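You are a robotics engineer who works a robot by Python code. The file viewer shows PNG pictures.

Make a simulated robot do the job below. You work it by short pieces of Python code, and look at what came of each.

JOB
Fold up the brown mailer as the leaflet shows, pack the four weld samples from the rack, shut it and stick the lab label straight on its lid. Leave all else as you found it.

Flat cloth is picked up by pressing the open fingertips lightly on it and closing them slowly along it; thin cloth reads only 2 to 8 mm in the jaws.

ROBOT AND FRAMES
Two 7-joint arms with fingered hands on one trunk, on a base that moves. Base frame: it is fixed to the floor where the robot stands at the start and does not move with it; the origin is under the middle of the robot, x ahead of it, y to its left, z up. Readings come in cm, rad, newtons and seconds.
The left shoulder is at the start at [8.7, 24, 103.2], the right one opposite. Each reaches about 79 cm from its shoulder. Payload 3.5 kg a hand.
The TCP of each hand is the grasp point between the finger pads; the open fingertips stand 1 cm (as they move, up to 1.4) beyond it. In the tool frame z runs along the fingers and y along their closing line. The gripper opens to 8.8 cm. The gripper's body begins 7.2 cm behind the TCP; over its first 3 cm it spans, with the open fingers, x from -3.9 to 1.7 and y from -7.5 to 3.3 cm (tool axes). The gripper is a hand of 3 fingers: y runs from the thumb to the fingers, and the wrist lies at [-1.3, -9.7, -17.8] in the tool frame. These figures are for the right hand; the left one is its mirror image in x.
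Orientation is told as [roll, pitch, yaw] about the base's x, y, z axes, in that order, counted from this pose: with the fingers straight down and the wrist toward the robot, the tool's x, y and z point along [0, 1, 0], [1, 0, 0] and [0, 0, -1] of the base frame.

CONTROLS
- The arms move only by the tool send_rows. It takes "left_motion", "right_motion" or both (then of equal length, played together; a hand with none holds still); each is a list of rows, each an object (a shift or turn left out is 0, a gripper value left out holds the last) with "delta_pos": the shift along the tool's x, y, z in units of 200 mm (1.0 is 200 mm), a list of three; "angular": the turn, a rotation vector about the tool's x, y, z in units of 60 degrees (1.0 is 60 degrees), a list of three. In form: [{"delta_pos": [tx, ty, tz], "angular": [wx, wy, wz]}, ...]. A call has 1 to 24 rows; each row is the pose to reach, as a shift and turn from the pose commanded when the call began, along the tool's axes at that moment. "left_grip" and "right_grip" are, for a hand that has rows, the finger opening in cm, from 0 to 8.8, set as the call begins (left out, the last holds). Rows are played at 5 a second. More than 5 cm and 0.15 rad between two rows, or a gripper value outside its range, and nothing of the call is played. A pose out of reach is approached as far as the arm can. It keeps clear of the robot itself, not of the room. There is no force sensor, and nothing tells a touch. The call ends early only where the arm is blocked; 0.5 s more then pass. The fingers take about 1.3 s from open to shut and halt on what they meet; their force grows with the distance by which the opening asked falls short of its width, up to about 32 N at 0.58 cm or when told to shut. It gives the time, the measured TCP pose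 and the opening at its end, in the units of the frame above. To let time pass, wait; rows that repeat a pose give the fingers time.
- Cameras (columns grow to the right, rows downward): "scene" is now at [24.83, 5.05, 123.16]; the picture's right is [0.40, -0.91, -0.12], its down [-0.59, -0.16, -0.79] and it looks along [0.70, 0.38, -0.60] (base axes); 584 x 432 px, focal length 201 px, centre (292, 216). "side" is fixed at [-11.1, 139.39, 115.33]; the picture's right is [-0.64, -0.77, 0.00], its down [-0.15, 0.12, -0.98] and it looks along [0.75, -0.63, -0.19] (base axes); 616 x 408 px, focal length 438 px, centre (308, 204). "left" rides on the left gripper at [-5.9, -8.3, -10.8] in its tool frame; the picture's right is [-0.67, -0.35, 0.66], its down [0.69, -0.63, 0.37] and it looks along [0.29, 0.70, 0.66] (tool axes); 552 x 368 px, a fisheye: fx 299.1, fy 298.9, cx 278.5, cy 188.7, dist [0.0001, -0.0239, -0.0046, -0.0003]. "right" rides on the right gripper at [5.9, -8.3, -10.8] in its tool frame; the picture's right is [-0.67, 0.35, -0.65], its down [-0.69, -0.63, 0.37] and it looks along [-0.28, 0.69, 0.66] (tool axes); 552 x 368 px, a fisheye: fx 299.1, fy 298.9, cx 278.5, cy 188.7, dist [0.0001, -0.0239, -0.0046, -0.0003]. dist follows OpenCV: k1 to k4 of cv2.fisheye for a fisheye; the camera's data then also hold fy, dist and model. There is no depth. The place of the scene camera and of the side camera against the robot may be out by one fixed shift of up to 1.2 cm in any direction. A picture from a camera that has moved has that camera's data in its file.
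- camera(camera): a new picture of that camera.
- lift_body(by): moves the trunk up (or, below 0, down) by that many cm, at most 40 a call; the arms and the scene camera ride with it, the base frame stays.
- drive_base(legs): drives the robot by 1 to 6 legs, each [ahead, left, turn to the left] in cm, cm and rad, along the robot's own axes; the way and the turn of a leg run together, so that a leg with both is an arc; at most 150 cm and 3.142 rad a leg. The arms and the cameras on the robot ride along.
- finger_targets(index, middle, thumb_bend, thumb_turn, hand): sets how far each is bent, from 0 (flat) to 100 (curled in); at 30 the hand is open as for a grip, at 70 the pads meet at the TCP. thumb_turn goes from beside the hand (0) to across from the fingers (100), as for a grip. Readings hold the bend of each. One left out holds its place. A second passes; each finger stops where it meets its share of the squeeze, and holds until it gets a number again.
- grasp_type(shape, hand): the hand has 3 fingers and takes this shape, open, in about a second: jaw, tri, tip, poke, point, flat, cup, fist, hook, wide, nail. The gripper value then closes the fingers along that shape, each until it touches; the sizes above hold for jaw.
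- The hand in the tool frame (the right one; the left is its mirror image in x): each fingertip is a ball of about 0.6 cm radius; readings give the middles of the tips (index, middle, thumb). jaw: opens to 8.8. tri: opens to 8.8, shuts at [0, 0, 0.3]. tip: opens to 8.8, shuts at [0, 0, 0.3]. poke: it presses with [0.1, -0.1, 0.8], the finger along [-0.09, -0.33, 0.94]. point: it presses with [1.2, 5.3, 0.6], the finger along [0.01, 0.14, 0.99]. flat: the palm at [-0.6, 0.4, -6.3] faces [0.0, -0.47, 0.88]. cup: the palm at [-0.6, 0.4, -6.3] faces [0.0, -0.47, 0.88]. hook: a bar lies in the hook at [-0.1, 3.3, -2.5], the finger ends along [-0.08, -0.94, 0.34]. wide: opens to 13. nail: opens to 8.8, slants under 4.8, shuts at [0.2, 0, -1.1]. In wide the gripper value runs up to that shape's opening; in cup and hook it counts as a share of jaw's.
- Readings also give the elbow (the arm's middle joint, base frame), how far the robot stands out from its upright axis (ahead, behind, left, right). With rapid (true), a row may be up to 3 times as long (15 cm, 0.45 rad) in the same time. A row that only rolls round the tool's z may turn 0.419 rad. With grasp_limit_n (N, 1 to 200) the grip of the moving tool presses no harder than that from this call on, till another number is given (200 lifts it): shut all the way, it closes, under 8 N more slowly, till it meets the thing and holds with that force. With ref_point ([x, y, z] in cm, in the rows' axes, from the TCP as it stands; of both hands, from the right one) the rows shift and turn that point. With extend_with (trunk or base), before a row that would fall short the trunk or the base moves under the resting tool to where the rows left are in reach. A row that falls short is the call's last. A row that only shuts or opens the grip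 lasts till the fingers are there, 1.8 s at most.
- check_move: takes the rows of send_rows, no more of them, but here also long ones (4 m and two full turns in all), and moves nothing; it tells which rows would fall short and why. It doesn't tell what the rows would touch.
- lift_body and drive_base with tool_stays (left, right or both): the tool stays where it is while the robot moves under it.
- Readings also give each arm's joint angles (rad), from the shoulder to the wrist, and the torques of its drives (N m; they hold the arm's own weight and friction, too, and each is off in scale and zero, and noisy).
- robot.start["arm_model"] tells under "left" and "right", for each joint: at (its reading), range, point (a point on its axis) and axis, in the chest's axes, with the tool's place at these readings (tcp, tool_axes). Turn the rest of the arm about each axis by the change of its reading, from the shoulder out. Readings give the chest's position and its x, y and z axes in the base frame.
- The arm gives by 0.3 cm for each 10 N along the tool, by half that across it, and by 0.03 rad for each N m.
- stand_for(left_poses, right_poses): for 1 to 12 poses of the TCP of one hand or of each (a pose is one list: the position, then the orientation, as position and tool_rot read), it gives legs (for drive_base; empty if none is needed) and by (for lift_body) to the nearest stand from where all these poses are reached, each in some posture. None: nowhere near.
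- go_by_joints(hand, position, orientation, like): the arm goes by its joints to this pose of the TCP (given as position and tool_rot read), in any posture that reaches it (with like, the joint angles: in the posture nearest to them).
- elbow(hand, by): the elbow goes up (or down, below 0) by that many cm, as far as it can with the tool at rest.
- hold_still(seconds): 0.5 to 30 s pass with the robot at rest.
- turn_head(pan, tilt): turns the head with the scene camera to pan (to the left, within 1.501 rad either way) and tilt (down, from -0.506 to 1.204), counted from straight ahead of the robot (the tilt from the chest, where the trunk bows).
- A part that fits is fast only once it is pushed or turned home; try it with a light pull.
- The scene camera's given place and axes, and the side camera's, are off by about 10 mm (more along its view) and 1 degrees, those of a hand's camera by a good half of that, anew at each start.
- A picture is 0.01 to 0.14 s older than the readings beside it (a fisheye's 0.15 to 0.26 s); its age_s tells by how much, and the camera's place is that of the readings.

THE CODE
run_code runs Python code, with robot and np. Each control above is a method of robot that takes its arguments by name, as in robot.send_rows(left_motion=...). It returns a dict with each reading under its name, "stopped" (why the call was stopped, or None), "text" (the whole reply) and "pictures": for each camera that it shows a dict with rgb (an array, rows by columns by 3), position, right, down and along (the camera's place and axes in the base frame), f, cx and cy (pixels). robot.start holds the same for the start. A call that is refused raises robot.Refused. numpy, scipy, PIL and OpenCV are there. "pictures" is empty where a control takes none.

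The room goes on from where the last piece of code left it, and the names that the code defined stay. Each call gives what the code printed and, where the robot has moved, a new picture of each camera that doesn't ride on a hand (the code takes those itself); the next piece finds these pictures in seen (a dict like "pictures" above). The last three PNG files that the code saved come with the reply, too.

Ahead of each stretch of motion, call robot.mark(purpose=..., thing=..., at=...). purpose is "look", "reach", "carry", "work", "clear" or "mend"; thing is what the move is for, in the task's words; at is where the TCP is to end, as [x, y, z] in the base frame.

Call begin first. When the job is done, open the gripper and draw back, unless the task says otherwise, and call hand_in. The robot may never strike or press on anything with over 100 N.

Request:
begin()

```text
The code runs in /workdir/runs/start0.
clock: 0.0
left_position: [34.62, 36.94, 109.6]
left_tool_rot: [-0.002, 0.002, 0.001]
left_gripper_width: 8.77
left_shape: jaw
left_bend: [30.0, 30.0, 30.0, 97.0]
left_fingertips: [[-0.55, 4.9, 0.18], [0.87, 4.98, 0.3], [-0.07, -5.05, 0.12]]
left_joint angles: [-0.372, 1.662, 1.587, 2.176, 2.588, -2.154, 1.433]
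left_joint torques: [1.58, 4.79, 2.33, -2.84, -0.17, 0.11, 0.08]
left_elbow: [9.07, 53.75, 108.93]
right_position: [40.5, 0.73, 108.8]
right_tool_rot: [-0.002, 0.001, 0.001]
right_gripper_width: 8.76
right_shape: jaw
right_bend: [30.0, 30.0, 30.0, 97.0]
right_fingertips: [[0.51, 4.92, 0.16], [-0.84, 4.99, 0.35], [-0.01, -5.03, 0.11]]
right_joint angles: [2.532, 0.864, -1.316, 2.026, -2.086, 1.984, -2.072]
right_joint torques: [9.66, 1.82, 4.1, -3.89, -0.26, -0.28, -0.12]
right_elbow: [33.04, -29.34, 126.11]
trunk travel left (down, up): [-12.5, 33.0]
robot x, y, heading: [-0.16, -0.09, 0.002]
stands out: [46.9, 23.8, 60.7, 34.8]
chest position: [5.84, 0.04, 103.77]
chest axes: [[0.9587, -0.0004, -0.2843], [0.0, 1.0, -0.0014], [0.2843, 0.0014, 0.9587]]
head pan, tilt: [0.426, 0.386]
at 0 s; pictures: scene, side
```

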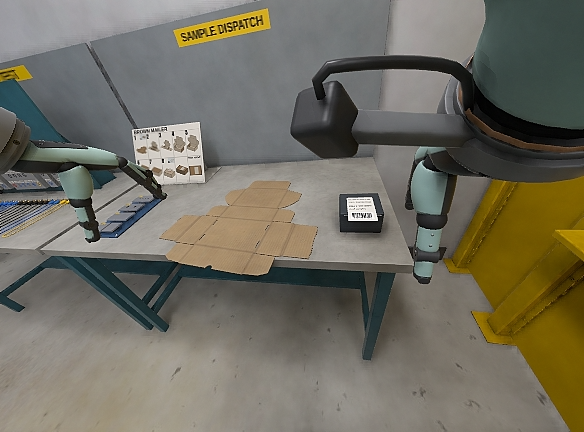

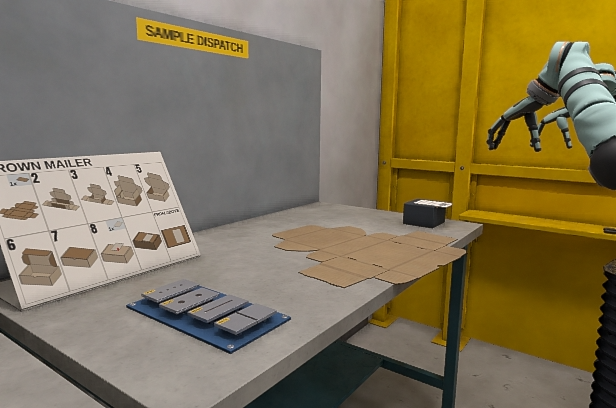

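```python
import numpy as np, cv2
from PIL import Image
print(robot.start.keys())
for k,v in robot.start.items():
    if k not in ('pictures','text'): print(k, v)
P=robot.start['pictures']
for k,p in P.items():
    print(k,{a:b for a,b in p.items() if a!='rgb'}, p['rgb'].shape)
def save(rgb,name,box=None,s=3):
    im=Image.fromarray(np.asarray(rgb).astype(np.uint8))
    if box: im=im.crop(box)
    im=im.resize((int(im.width*s),int(im.height*s)),Image.LANCZOS)
    im.save(name)
save(P['side']['rgb'],'a.png',(0,140,220,320),6)
save(P['scene']['rgb'],'b.png',(80,110,400,290),4)
save(P['side']['rgb'],'c.png',(100,180,500,370),3.5)
```

```text
dict_keys(['stopped', 'text', 'clock', 'left_position', 'left_tool_rot', 'left_gripper_width', 'left_shape', 'left_bend', 'left_fingertips', 'left_joint angles', 'left_joint torques', 'left_elbow', 'right_position', 'right_tool_rot', 'right_gripper_width', 'right_shape', 'right_bend', 'right_fingertips', 'right_joint angles', 'right_joint torques', 'right_elbow', 'trunk travel left (down, up)', 'robot x, y, heading', 'stands out', 'chest position', 'chest axes', 'head pan, tilt', 'pictures', 'arm_model'])
stopped None
clock 0.0
left_position [34.62, 36.94, 109.6]
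left_tool_rot [-0.002, 0.002, 0.001]
left_gripper_width 8.77
left_shape jaw
left_bend [30.0, 30.0, 30.0, 97.0]
left_fingertips [[-0.55, 4.9, 0.18], [0.87, 4.98, 0.3], [-0.07, -5.05, 0.12]]
left_joint angles [-0.372, 1.662, 1.587, 2.176, 2.588, -2.154, 1.433]
left_joint torques [1.58, 4.79, 2.33, -2.84, -0.17, 0.11, 0.08]
left_elbow [9.07, 53.75, 108.93]
right_position [40.5, 0.73, 108.8]
right_tool_rot [-0.002, 0.001, 0.001]
right_gripper_width 8.76
right_shape jaw
right_bend [30.0, 30.0, 30.0, 97.0]
right_fingertips [[0.51, 4.92, 0.16], [-0.84, 4.99, 0.35], [-0.01, -5.03, 0.11]]
right_joint angles [2.532, 0.864, -1.316, 2.026, -2.086, 1.984, -2.072]
right_joint torques [9.66, 1.82, 4.1, -3.89, -0.26, -0.28, -0.12]
right_elbow [33.04, -29.34, 126.11]
trunk travel left (down, up) [-12.5, 33.0]
robot x, y, heading [-0.16, -0.09, 0.002]
stands out [46.9, 23.8, 60.7, 34.8]
chest position [5.84, 0.04, 103.77]
chest axes [[0.9587, -0.0004, -0.2843], [0.0, 1.0, -0.0014], [0.2843, 0.0014, 0.9587]]
head pan, tilt [0.426, 0.386]
arm_model {'left': {'at': [-0.37245, 1.66086, 1.58616, 2.17695, 2.58867, -2.15461, 1.43344], 'range': [[-1.15192, 2.96706], [-0.40143, 2.56563], [-2.56563, 2.56563], [0.03491, 2.51327], [-2.86234, 2.86234], [-2.86234, 2.86234], [-3.00197, 3.00197]], 'point': [[3.65, 17.16, 0.08], [2.92, 23.85, 0.21], [2.23, 32.81, 1.16], [1.6, 53.5, 6.08], [4.92, 50.02, 14.37], [11.18, 37.87, 28.2], [15.61, 37.88, 24.94]], 'axis': [[0.0013, -0.9549, -0.2968], [0.9324, 0.1084, -0.3447], [0.0766, -0.9916, -0.1047], [0.9377, 0.1073, -0.3303], [-0.322, 0.6248, -0.7113], [-0.9113, -0.1182, -0.3945], [-0.8053, -0.0013, 0.5928]], 'slides': [False, False, False, False, False, False, False], 'tcp': [25.55, 36.64, 13.93], 'tool_axes': [[-0.0003, 1.0, 0.0018], [0.9581, -0.0002, 0.2864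], [0.2864, 0.0018, -0.9581]]}, 'right': {'at': [2.53317, 0.86376, -1.31685, 2.0272, -2.08567, 1.98444, -2.07101], 'range': [[-1.15192, 2.96706], [-0.40143, 2.56563], [-2.56563, 2.56563], [0.03491, 2.51327], [-2.86234, 2.86234], [-2.86234, 2.86234], [-3.00197, 3.00197]], 'point': [[3.66, -17.45, 0.03], [4.79, -23.12, 3.49], [9.14, -25.89, 10.91], [19.53, -29.6, 29.1], [19.67, -20.16, 30.79], [17.09, -0.97, 29.02], [21.52, -0.96, 25.76]], 'axis': [[-0.0005, -0.9557, 0.2942], [0.8223, -0.1678, -0.5438], [0.4808, -0.3064, 0.8216], [-0.8724, -0.0729, 0.4833], [-0.1327, 0.987, -0.0907], [-0.049, 0.4168, -0.9077], [0.8048, 0.0018, -0.5936]], 'slides': [False, False, False, False, False, False, False], 'tcp': [31.45, 0.33, 14.75], 'tool_axes': [[-0.001, 1.0, 0.0017], [0.9584, 0.0005, 0.2855], [0.2855, 0.0019, -0.9584]]}}
scene {'position': array([ 24.83,   5.05, 123.16]), 'right': array([ 0.3966, -0.9106, -0.1163]), 'down': array([-0.5923, -0.157 , -0.7903]), 'along': array([ 0.7014,  0.3823, -0.6016]), 'f': 200.7, 'cx': 292.0, 'cy': 216.0, 'age_s': 0.049} (432, 584, 3)
right {'position': array([ 32.23,   6.5 , 119.52]), 'right': array([ 0.3499, -0.6691,  0.6556]), 'down': array([-0.629 , -0.6865, -0.3648]), 'along': array([ 0.6942, -0.2847, -0.6612]), 'f': 299.1, 'cx': 278.5, 'cy': 188.7, 'fy': 298.9, 'dist': array([ 0.0001, -0.0239, -0.0046, -0.0003]), 'model': 'fisheye', 'age_s': 0.177} (368, 552, 3)
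left {'position': array([ 26.24,  31.07, 120.41]), 'right': array([-0.35  , -0.6709, -0.6538]), 'down': array([-0.6301,  0.6851, -0.3656]), 'along': array([ 0.6932,  0.284 , -0.6624]), 'f': 299.1, 'cx': 278.5, 'cy': 188.7, 'fy': 298.9, 'dist': array([ 0.0001, -0.0239, -0.0046, -0.0003]), 'model': 'fisheye', 'age_s': 0.204} (368, 552, 3)
side {'position': array([-11.1 , 139.39, 115.33]), 'right': array([-0.6429, -0.766 ,  0.    ]), 'down': array([-0.1475,  0.1238, -0.9813]), 'along': array([ 0.7516, -0.6308, -0.1926]), 'f': 438.1, 'cx': 308.0, 'cy': 204.0, 'age_s': 0.048} (408, 616, 3)
at 0 s; pictures: a.png, b.png, c.png
```

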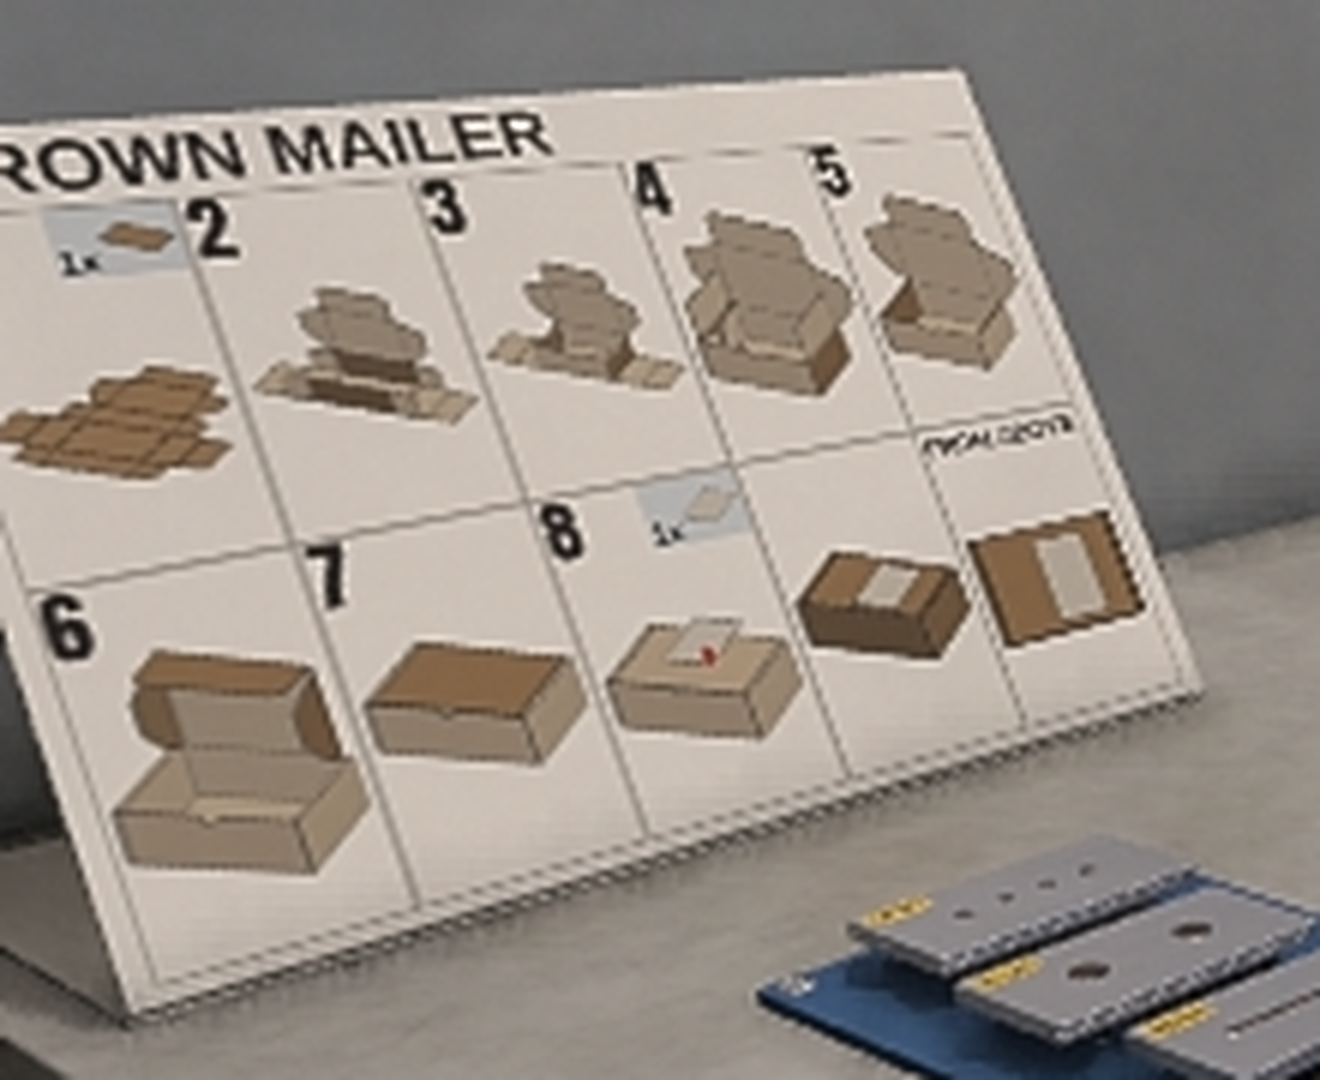

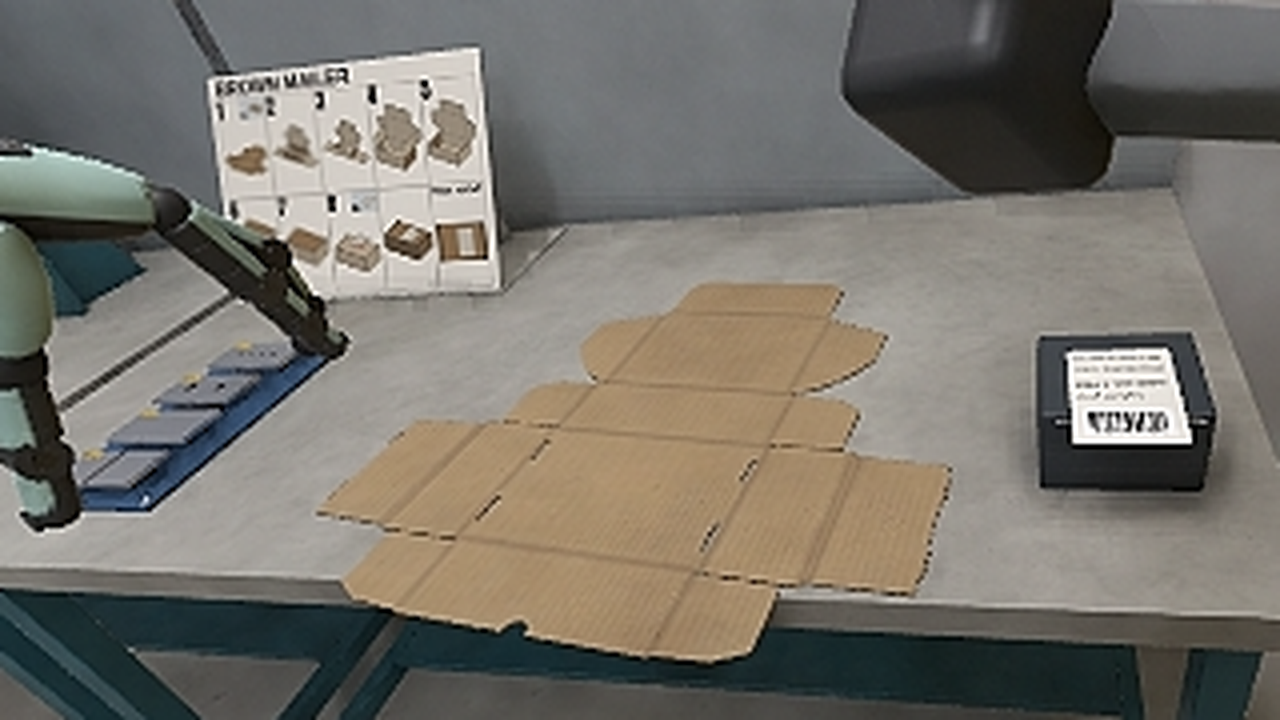

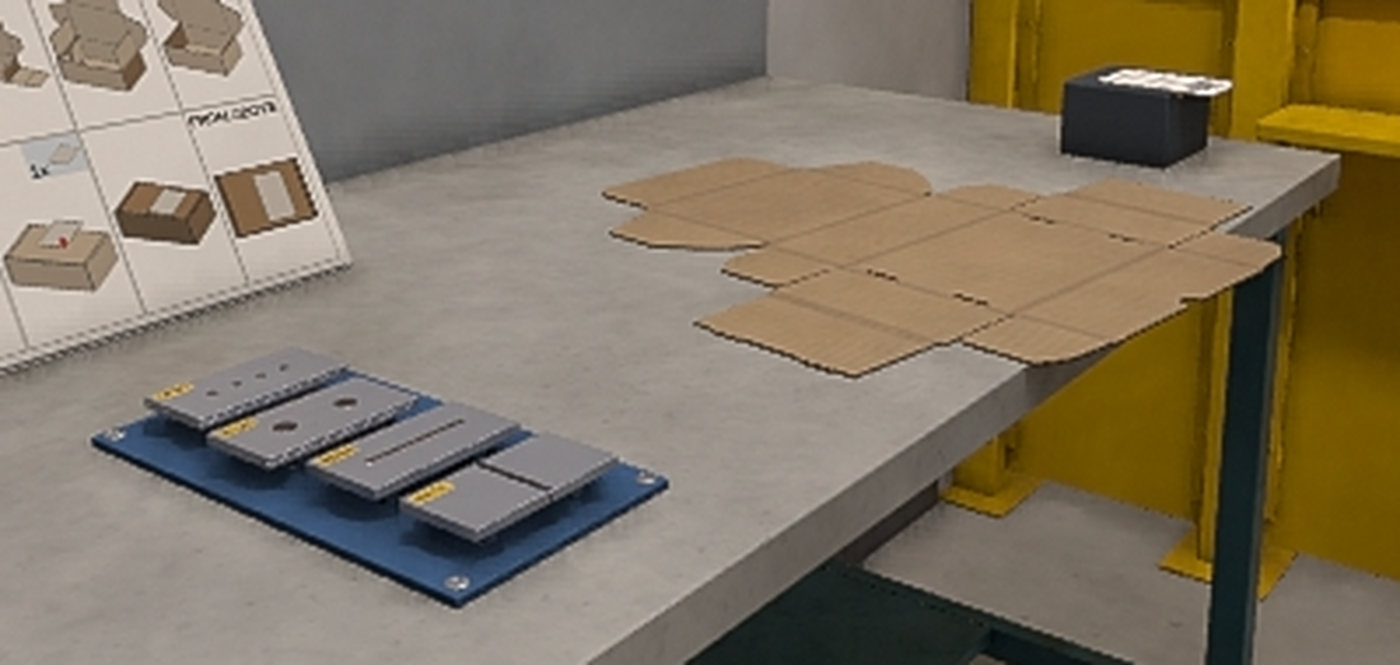

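```python
save(P['left']['rgb'],'a.png',None,2.5)
save(P['right']['rgb'],'b.png',None,2.5)
print(robot.start['text'])
print([m for m in dir(robot) if not m.startswith('_')])
```

```text
clock: 0.0
left_position: [34.62, 36.94, 109.6]
left_tool_rot: [-0.002, 0.002, 0.001]
left_gripper_width: 8.77
left_shape: jaw
left_bend: [30.0, 30.0, 30.0, 97.0]
left_fingertips: [[-0.55, 4.9, 0.18], [0.87, 4.98, 0.3], [-0.07, -5.05, 0.12]]
left_joint angles: [-0.372, 1.662, 1.587, 2.176, 2.588, -2.154, 1.433]
left_joint torques: [1.58, 4.79, 2.33, -2.84, -0.17, 0.11, 0.08]
left_elbow: [9.07, 53.75, 108.93]
right_position: [40.5, 0.73, 108.8]
right_tool_rot: [-0.002, 0.001, 0.001]
right_gripper_width: 8.76
right_shape: jaw
right_bend: [30.0, 30.0, 30.0, 97.0]
right_fingertips: [[0.51, 4.92, 0.16], [-0.84, 4.99, 0.35], [-0.01, -5.03, 0.11]]
right_joint angles: [2.532, 0.864, -1.316, 2.026, -2.086, 1.984, -2.072]
right_joint torques: [9.66, 1.82, 4.1, -3.89, -0.26, -0.28, -0.12]
right_elbow: [33.04, -29.34, 126.11]
trunk travel left (down, up): [-12.5, 33.0]
robot x, y, heading: [-0.16, -0.09, 0.002]
stands out: [46.9, 23.8, 60.7, 34.8]
chest position: [5.84, 0.04, 103.77]
chest axes: [[0.9587, -0.0004, -0.2843], [0.0, 1.0, -0.0014], [0.2843, 0.0014, 0.9587]]
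head pan, tilt: [0.426, 0.386]
['Refused', 'start']
at 0 s; pictures: a.png, b.png
```

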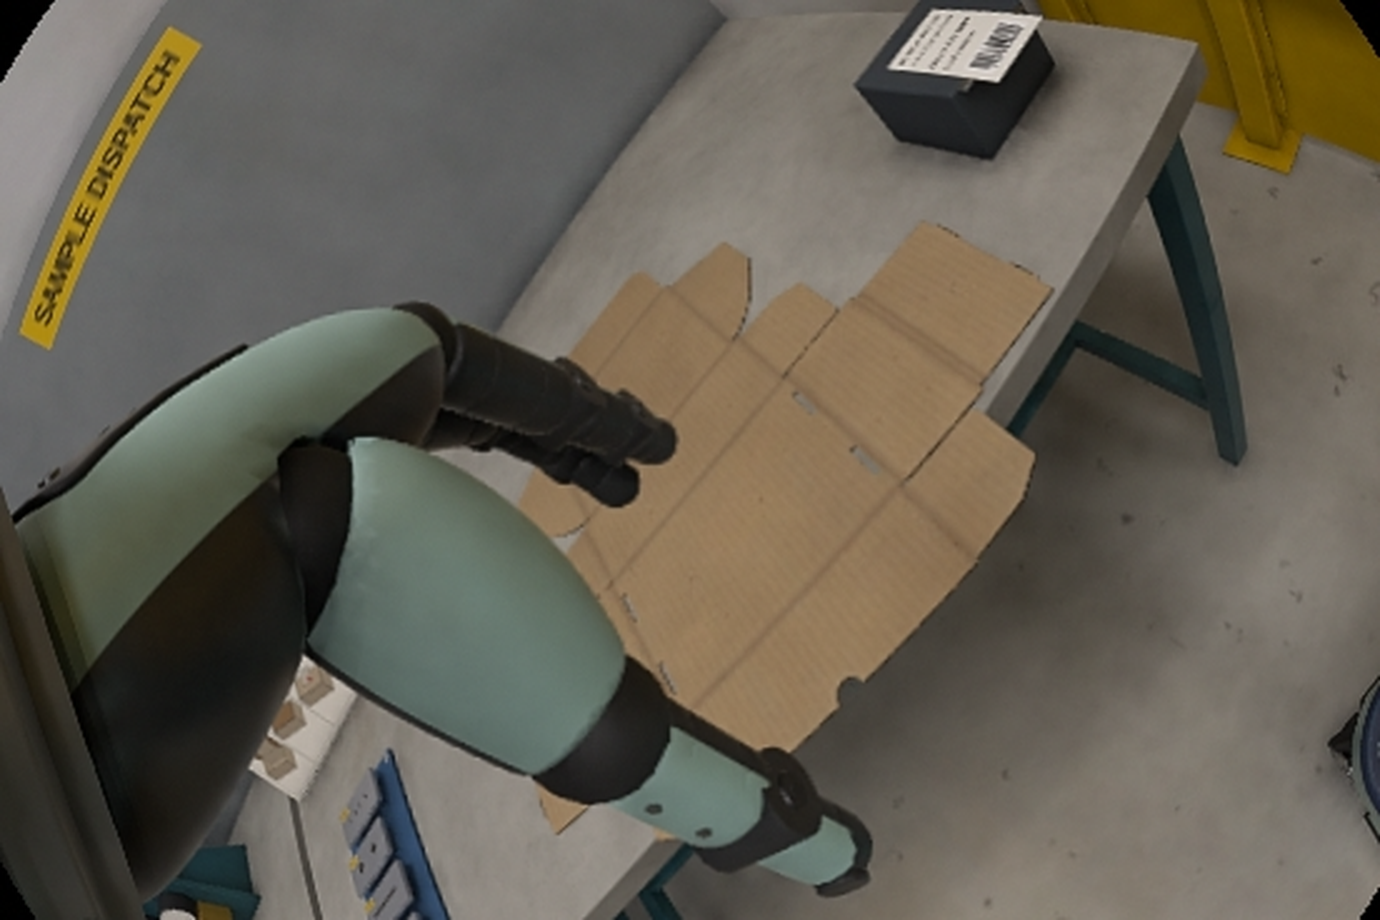

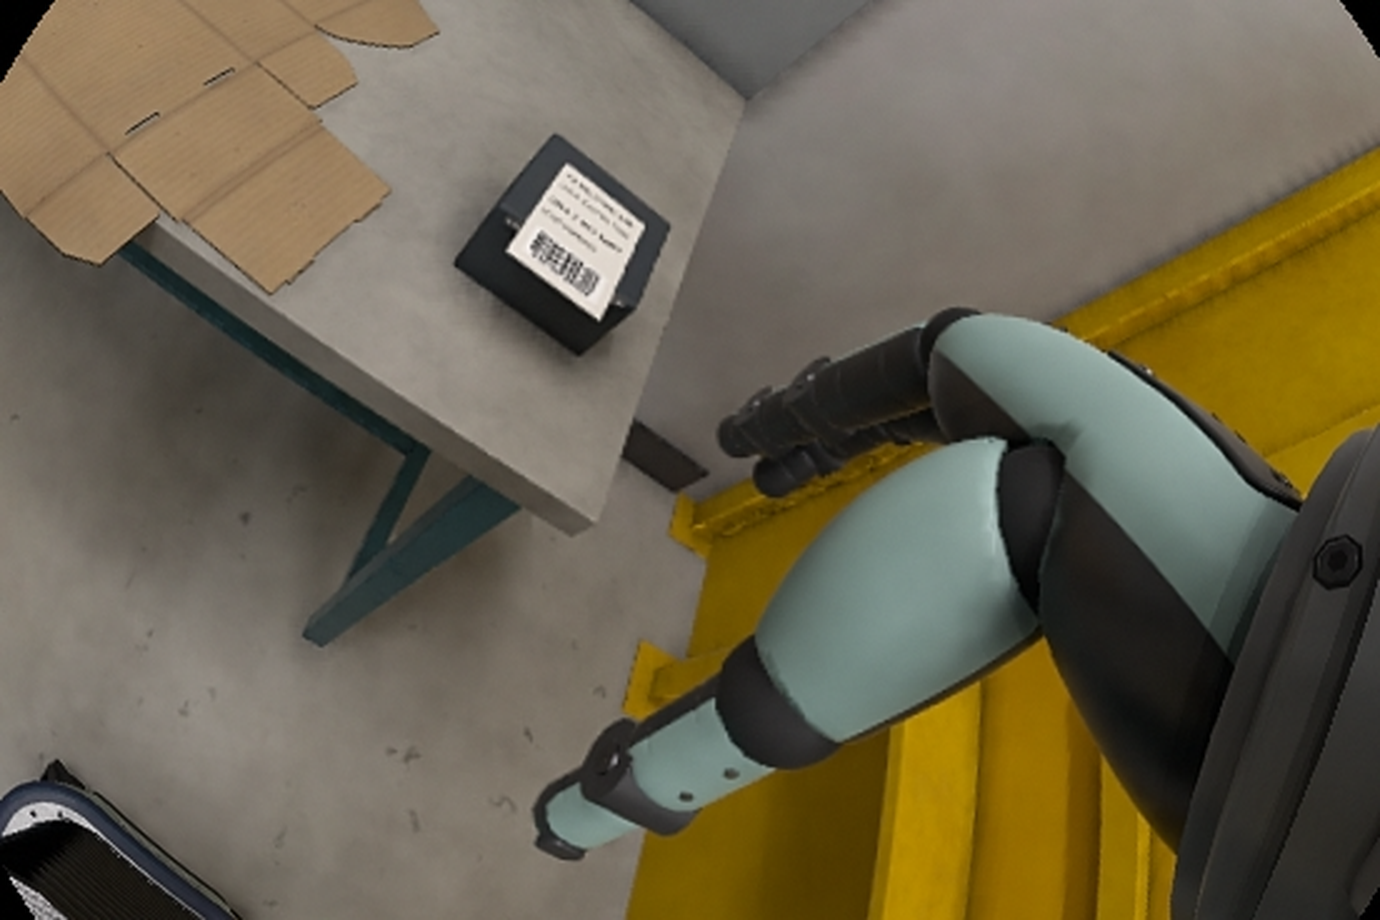

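```python
src = r'''
import numpy as np, cv2
from PIL import Image, ImageDraw
from scipy.spatial.transform import Rotation as Rot
def camR(p): 
    R=np.array([p['right'],p['down'],p['along']],float).T
    u,s,vt=np.linalg.svd(R); return u@vt
def ray(p,u,v):
    if p.get('model')=='fisheye':
        x=(u-p['cx'])/p['f']; y=(v-p['cy'])/p['fy']; td=np.hypot(x,y); k=p['dist']; t=td
        for _ in range(20):
            t=td/(1+k[0]*t**2+k[1]*t**4+k[2]*t**6+k[3]*t**8)
        d=np.array([x/td*np.sin(t),y/td*np.sin(t),np.cos(t)]) if td>1e-9 else np.array([0,0,1.])
    else:
        d=np.array([(u-p['cx'])/p['f'],(v-p['cy'])/p['f'],1.]); d/=np.linalg.norm(d)
    return np.array(p['position'],float), camR(p)@d
def proj(p,X):
    X=np.atleast_2d(np.array(X,float)); c=(X-np.array(p['position']))@camR(p)
    if p.get('model')=='fisheye':
        r=np.hypot(c[:,0],c[:,1])+1e-12; t=np.arctan2(r,c[:,2]); k=p['dist']
        td=t*(1+k[0]*t**2+k[1]*t**4+k[2]*t**6+k[3]*t**8)
        td=np.where(t>1.35,10.0,td)
        return np.c_[p['cx']+p['f']*td*c[:,0]/r, p['cy']+p['fy']*td*c[:,1]/r]
    z=np.where(c[:,2]>1e-3,c[:,2],1e-3)
    return np.c_[p['cx']+p['f']*c[:,0]/z,p['cy']+p['f']*c[:,1]/z]
def onz(p,u,v,z):
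    o,d=ray(p,u,v); return o+d*(z-o[2])/d[2]
def tri(obs):
    A=np.zeros((3,3));b=np.zeros(3)
    rs=[ray(p,u,v) for p,u,v in obs]
    for o,d in rs:
        M=np.eye(3)-np.outer(d,d);A+=M;b+=M@o
    X=np.linalg.solve(A,b)
    return X,[round(float(np.linalg.norm(np.cross(X-o,d))),2) for o,d in rs]
def zoom(p,name,box=None,s=4,grid=True,pts=None,lines=None,step=10):
    im=Image.fromarray(np.asarray(p['rgb']).astype(np.uint8))
    if box is None: box=(0,0,im.width,im.height)
    im=im.crop(box); im=im.resize((int(im.width*s),int(im.height*s)),Image.BICUBIC)
    d=ImageDraw.Draw(im)
    T=lambda q:((q[0]-box[0]+0.5)*s,(q[1]-box[1]+0.5)*s)
    if grid:
        for x in range((box[0]//step+1)*step,box[2],step):
            X=T((x,0))[0]; d.line([(X,0),(X,6)],fill=(255,0,0)); 
            if x%(2*step)==0: d.text((X-8,8),str(x),fill=(255,0,0))
        for y in range((box[1]//step+1)*step,box[3],step):
            Y=T((0,y))[1]; d.line([(0,Y),(6,Y)],fill=(255,0,0)); 
            if y%(2*step)==0: d.text((8,Y-5),str(y),fill=(255,0,0))
    if pts is not None:
        for q in proj(p,pts):
            x,y=T(q); d.ellipse([x-3,y-3,x+3,y+3],outline=(255,0,255))
    if lines is not None:
        for a,b in lines:
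            q=proj(p,np.linspace(a,b,12)); 
            if np.abs(q).max()<2500: d.line([T(x) for x in q],fill=(0,255,255))
    im.save(name); return im
'''
open('h1.py','w').write(src); exec(src)
zoom(P['scene'],'a.png',(150,170,400,290),5.5)
zoom(P['side'],'b.png',(260,190,500,300),5.5)
zoom(P['left'],'c.png',(200,70,440,350),4)
```

```text
at 0 s; pictures: a.png, b.png, c.png
```

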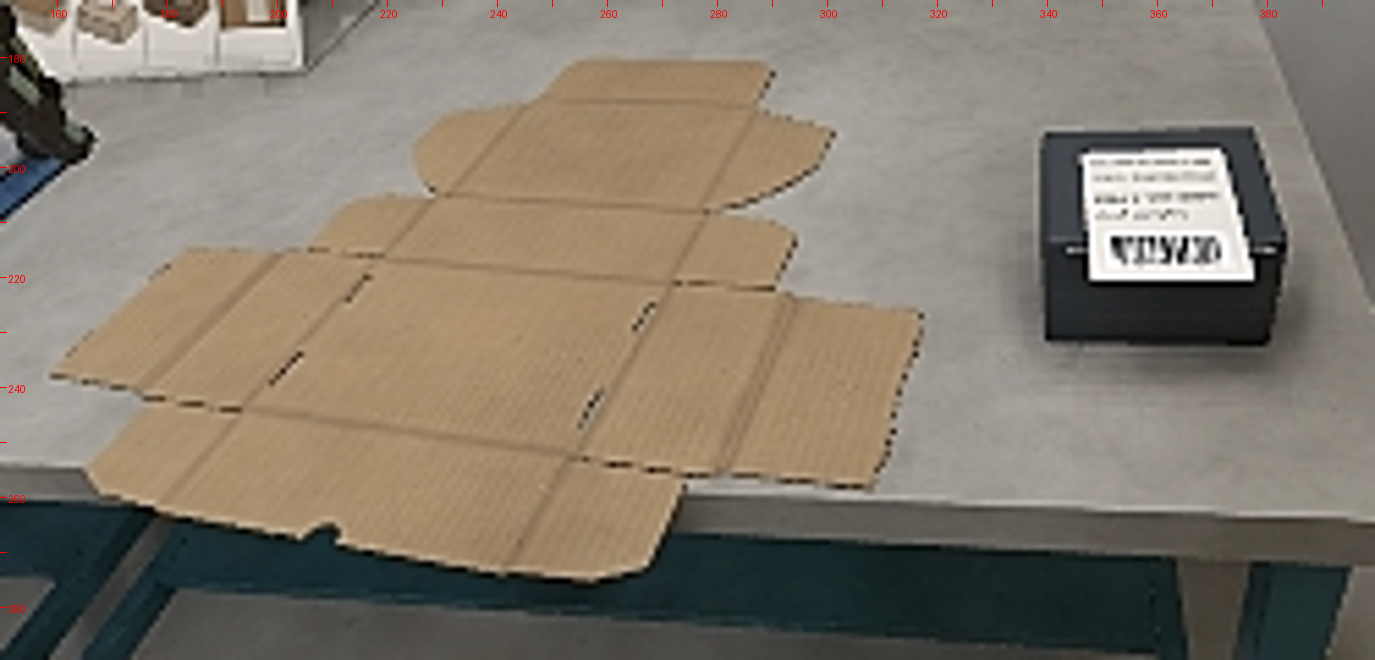

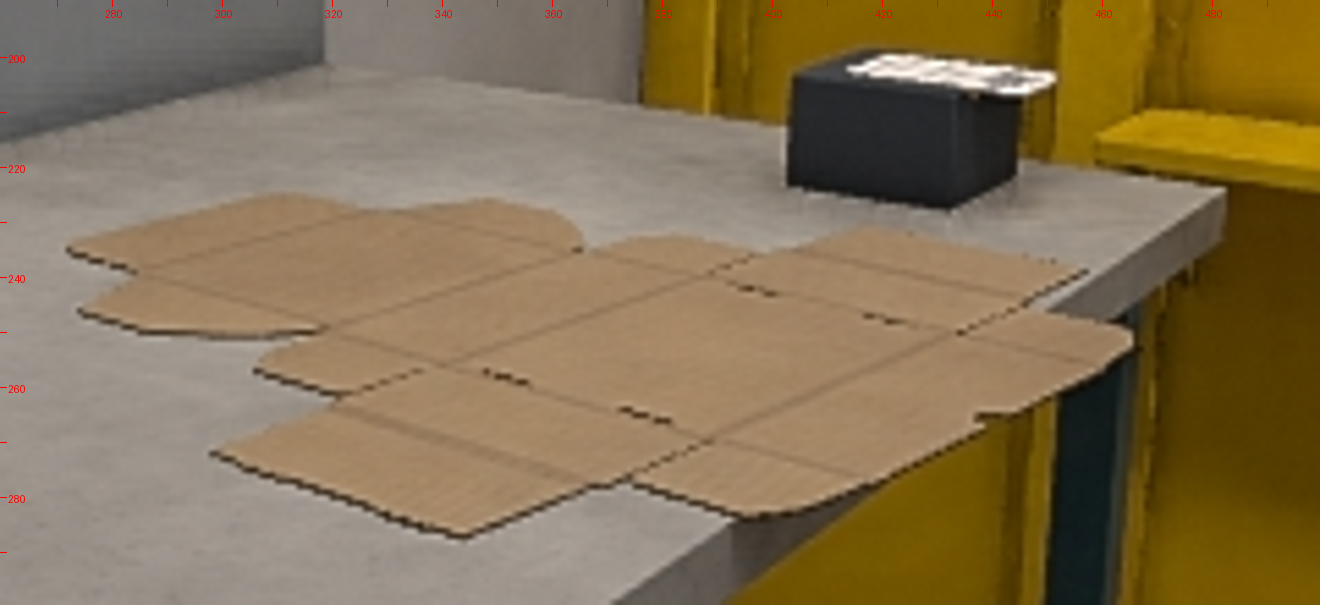

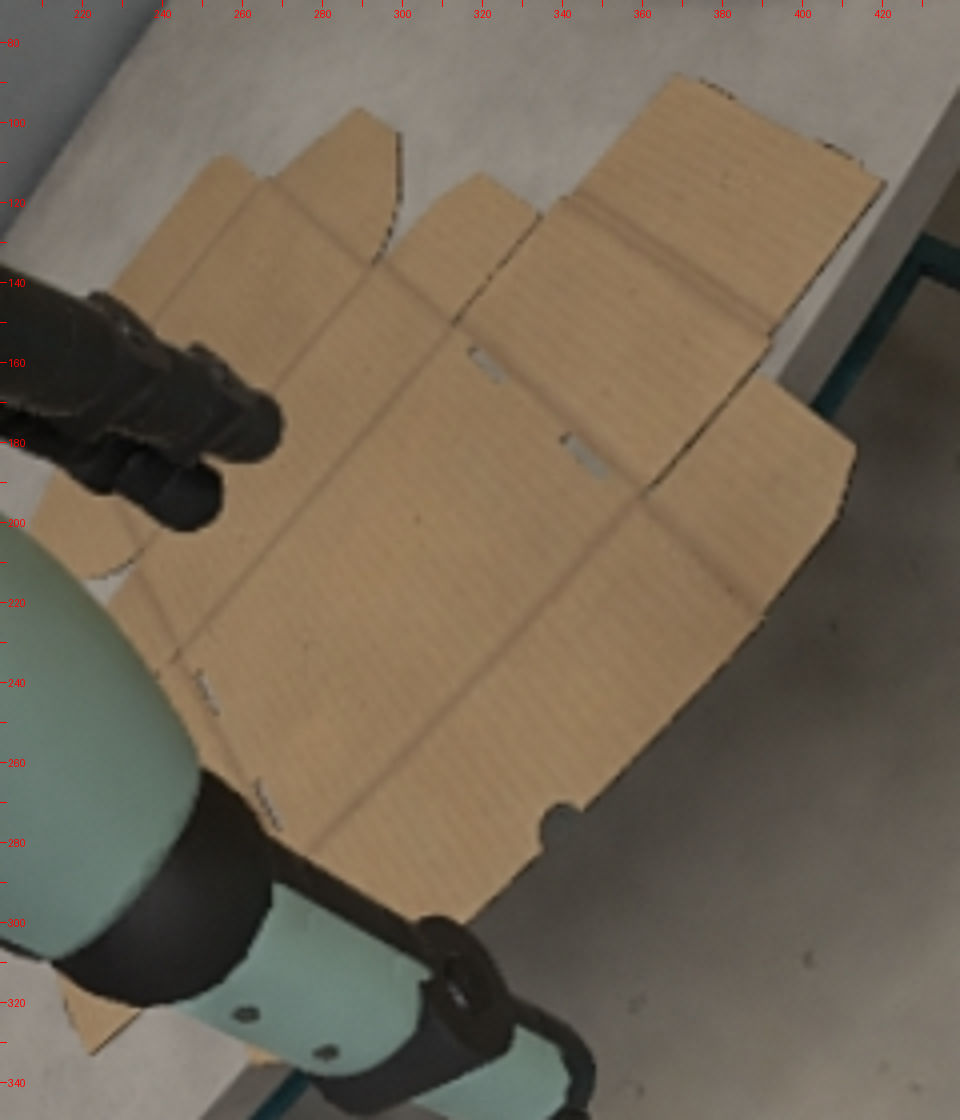

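```python
S,L,Rr,D=P['scene'],P['left'],P['right'],P['side']
pts={
'FR':[(S,254.6,253.0),(L,360.25,193.25),(Rr,43.5,60.3),(D,433.5,249.9)],
'BR':[(S,271.7,221.0),(L,313.25,150.0),(Rr,102.7,24.7),(D,387.7,239.1)],
'BL':[(S,219.1,216.2),(L,243.25,234.75),(D,339.5,255.9)],
'FL':[(S,193.7,244.0),(D,389,269.3)],
'RiF':[(S,308,258),(L,421,115.25),(Rr,107.9,116.7),(D,457.1,238.6)],
'RiB':[(S,317.1,226.2),(L,369.25,87.5),(Rr,155.5,74.3)],
'LiF':[(S,159,237.7),(L,222.5,333),(D,344,287)],
'LiB':[(S,183.3,214.6),(D,297.7,271.7)]}
np.set_printoptions(precision=2,suppress=True,linewidth=160)
for k,o in pts.items():
    print(k,*tri(o), '| hands only', tri([x for x in o if x[0] is L or x[0] is Rr]) if sum(x[0] is L or x[0] is Rr for x in o)==2 else '')
```

```text
FR [55.81 36.85 79.07] [0.45, 1.1, 0.49, 0.61] | hands only (array([54.49, 36.21, 80.26]), [0.54, 0.54])
BR [71.02 38.58 79.28] [0.3, 0.92, 0.26, 0.4] | hands only (array([69.81, 37.93, 80.07]), [0.49, 0.49])
BL [68.36 61.53 79.05] [0.46, 0.8, 0.56] | hands only 
FL [53.54 59.37 79.24] [0.21, 0.21] | hands only 
RiF [58.44 20.29 79.09] [0.81, 1.51, 0.44, 0.75] | hands only (array([56.42, 19.85, 80.96]), [0.53, 0.53])
RiB [69.44 21.34 81.79] [0.56, 0.79, 0.23] | hands only (array([69.31, 21.36, 81.53]), [0.51, 0.51])
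LiF [51.76 76.05 79.07] [0.65, 0.86, 0.71] | hands only 
LiB [65.74 77.8  79.32] [0.43, 0.43] | hands only
at 0 s; pictures: none, as the robot has not moved
```

```python
src2=r'''
def ortho(p,z,xr,yr,s=12,name=None,frame=None,grid=5):
    # rows: x decreasing downward ; cols: y decreasing to right
    xs=np.arange(xr[1],xr[0],-1/s); ys=np.arange(yr[1],yr[0],-1/s)
    Y,X=np.meshgrid(ys,xs); W=np.c_[X.ravel(),Y.ravel(),np.full(X.size,z)]
    if frame is not None: W=frame(W)
    q=proj(p,W).astype(np.float32)
    img=cv2.remap(np.asarray(p['rgb']).astype(np.uint8),q[:,0].reshape(X.shape),q[:,1].reshape(X.shape),cv2.INTER_CUBIC)
    if name:
        im=Image.fromarray(img); d=ImageDraw.Draw(im)
        for x in range(int(np.ceil(xr[0])),int(xr[1])+1):
            r=(xr[1]-x)*s; d.line([(0,r),(10 if x%grid==0 else 4,r)],fill=(255,0,0))
            if x%grid==0: d.text((12,r-5),str(x),fill=(255,0,0))
        for y in range(int(np.ceil(yr[0])),int(yr[1])+1):
            c=(yr[1]-y)*s; d.line([(c,0),(c,10 if y%grid==0 else 4)],fill=(255,0,0))
            if y%grid==0: d.text((c-6,12),str(y),fill=(255,0,0))
        for x in range(int(np.ceil(xr[0]/grid))*grid,int(xr[1])+1,grid):
            for y in range(int(np.ceil(yr[0]/grid))*grid,int(yr[1])+1,grid):
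                r=(xr[1]-x)*s;c=(yr[1]-y)*s; d.ellipse([c-1,r-1,c+1,r+1],fill=(255,0,0))
        im.save(name)
    return img
'''
open('h2.py','w').write(src2); exec(src2)
ortho(S,79.2,(40,125),(-15,120),10,'a.png')
ortho(L,79.2,(40,110),(10,90),14,'b.png')
ortho(D,79.2,(40,125),(-15,120),10,'c.png')
```

```text
at 0 s; pictures: a.png, b.png, c.png
```

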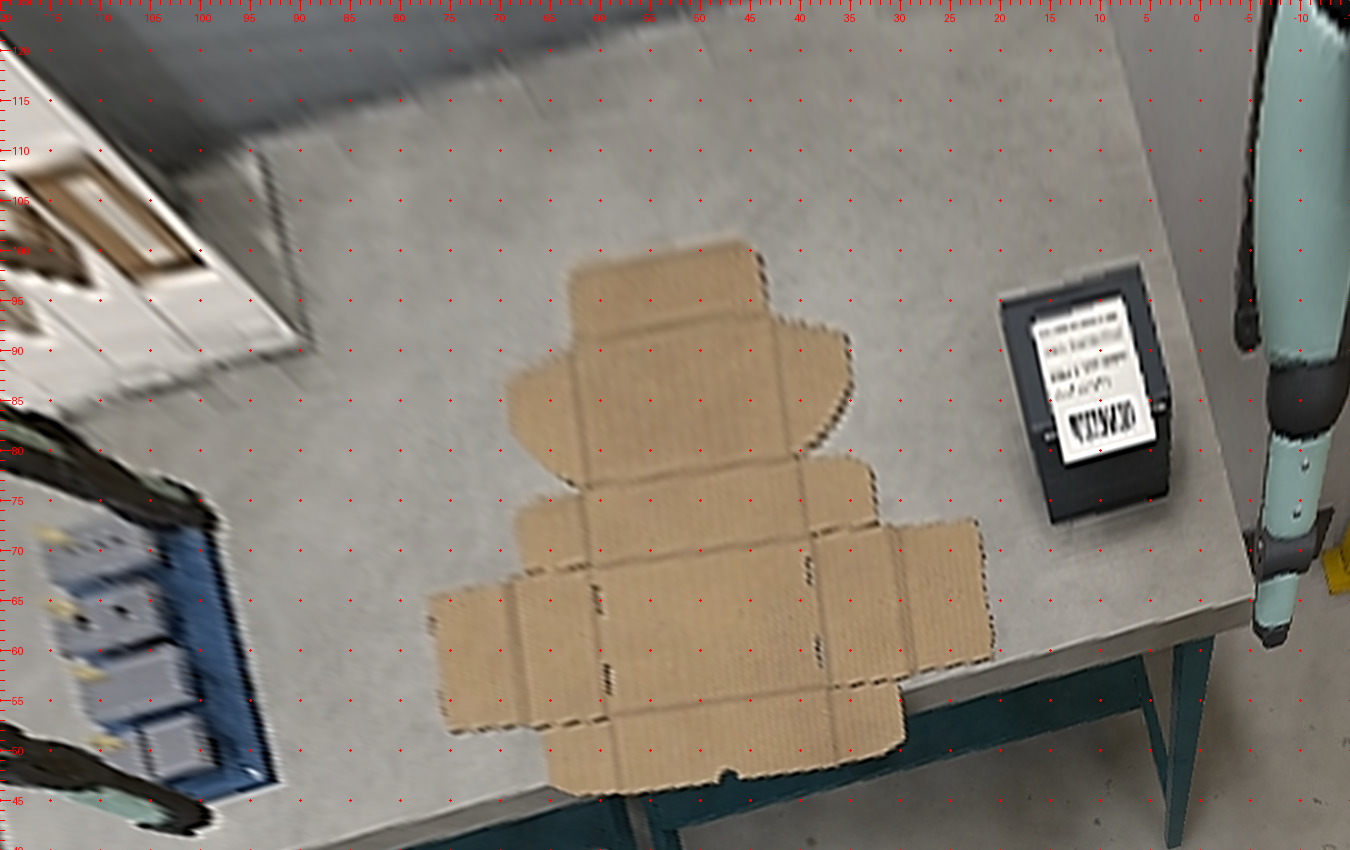

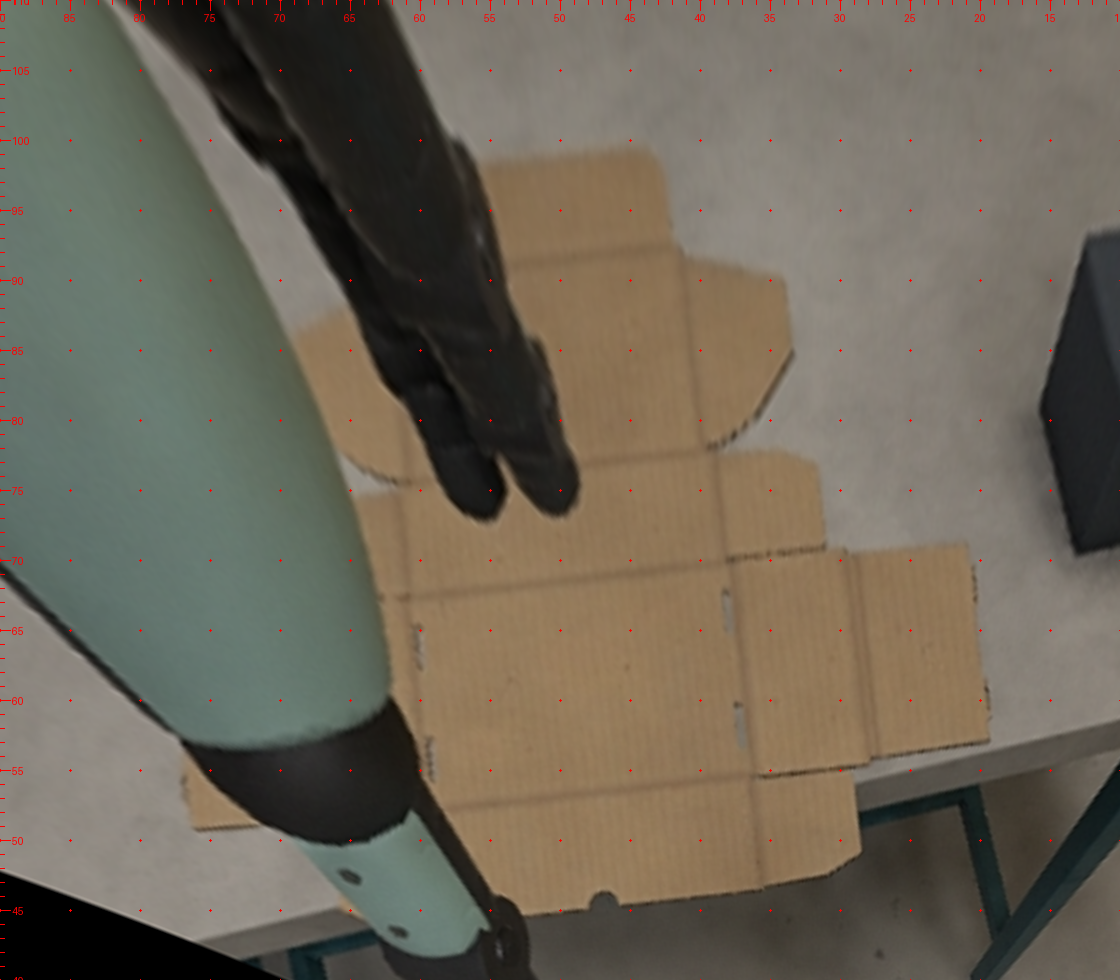

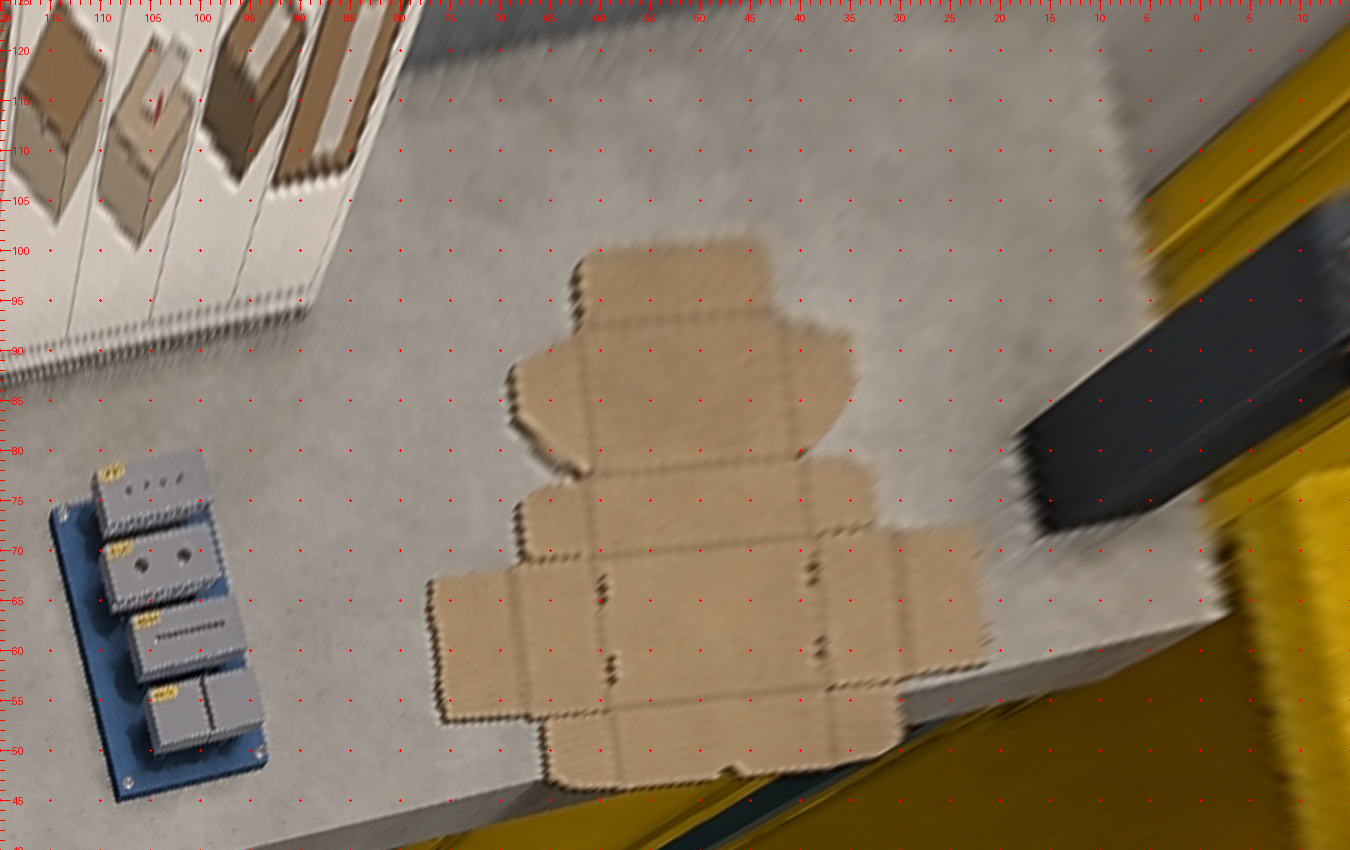

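```python
def avg(cam,n=6):
    ps=[robot.camera(camera=cam)['pictures'][cam] for _ in range(n)]
    p=dict(ps[-1]); p['rgb']=np.mean([q['rgb'].astype(float) for q in ps],0); return p
r=robot.camera(camera='side'); print(r['text'], r.keys())
D2=avg('side',4)
srcp=np.float32([[-22,161.5],[160.3,151.2],[200.3,254.8],[21.5,309.3]])
H_=cv2.getPerspectiveTransform(srcp,np.float32([[0,0],[1400,0],[1400,900],[0,900]]))
Image.fromarray(cv2.warpPerspective(D2['rgb'].astype(np.uint8),H_,(1400,900),flags=cv2.INTER_LANCZOS4)).save('a.png')
zoom(D2,'b.png',(470,20,616,200),6)
zoom(Rr,'c.png',(170,40,290,150),9)
```

```text
taken dict_keys(['stopped', 'text', 'taken', 'pictures'])
at 0 s; pictures: a.png, b.png, c.png
```

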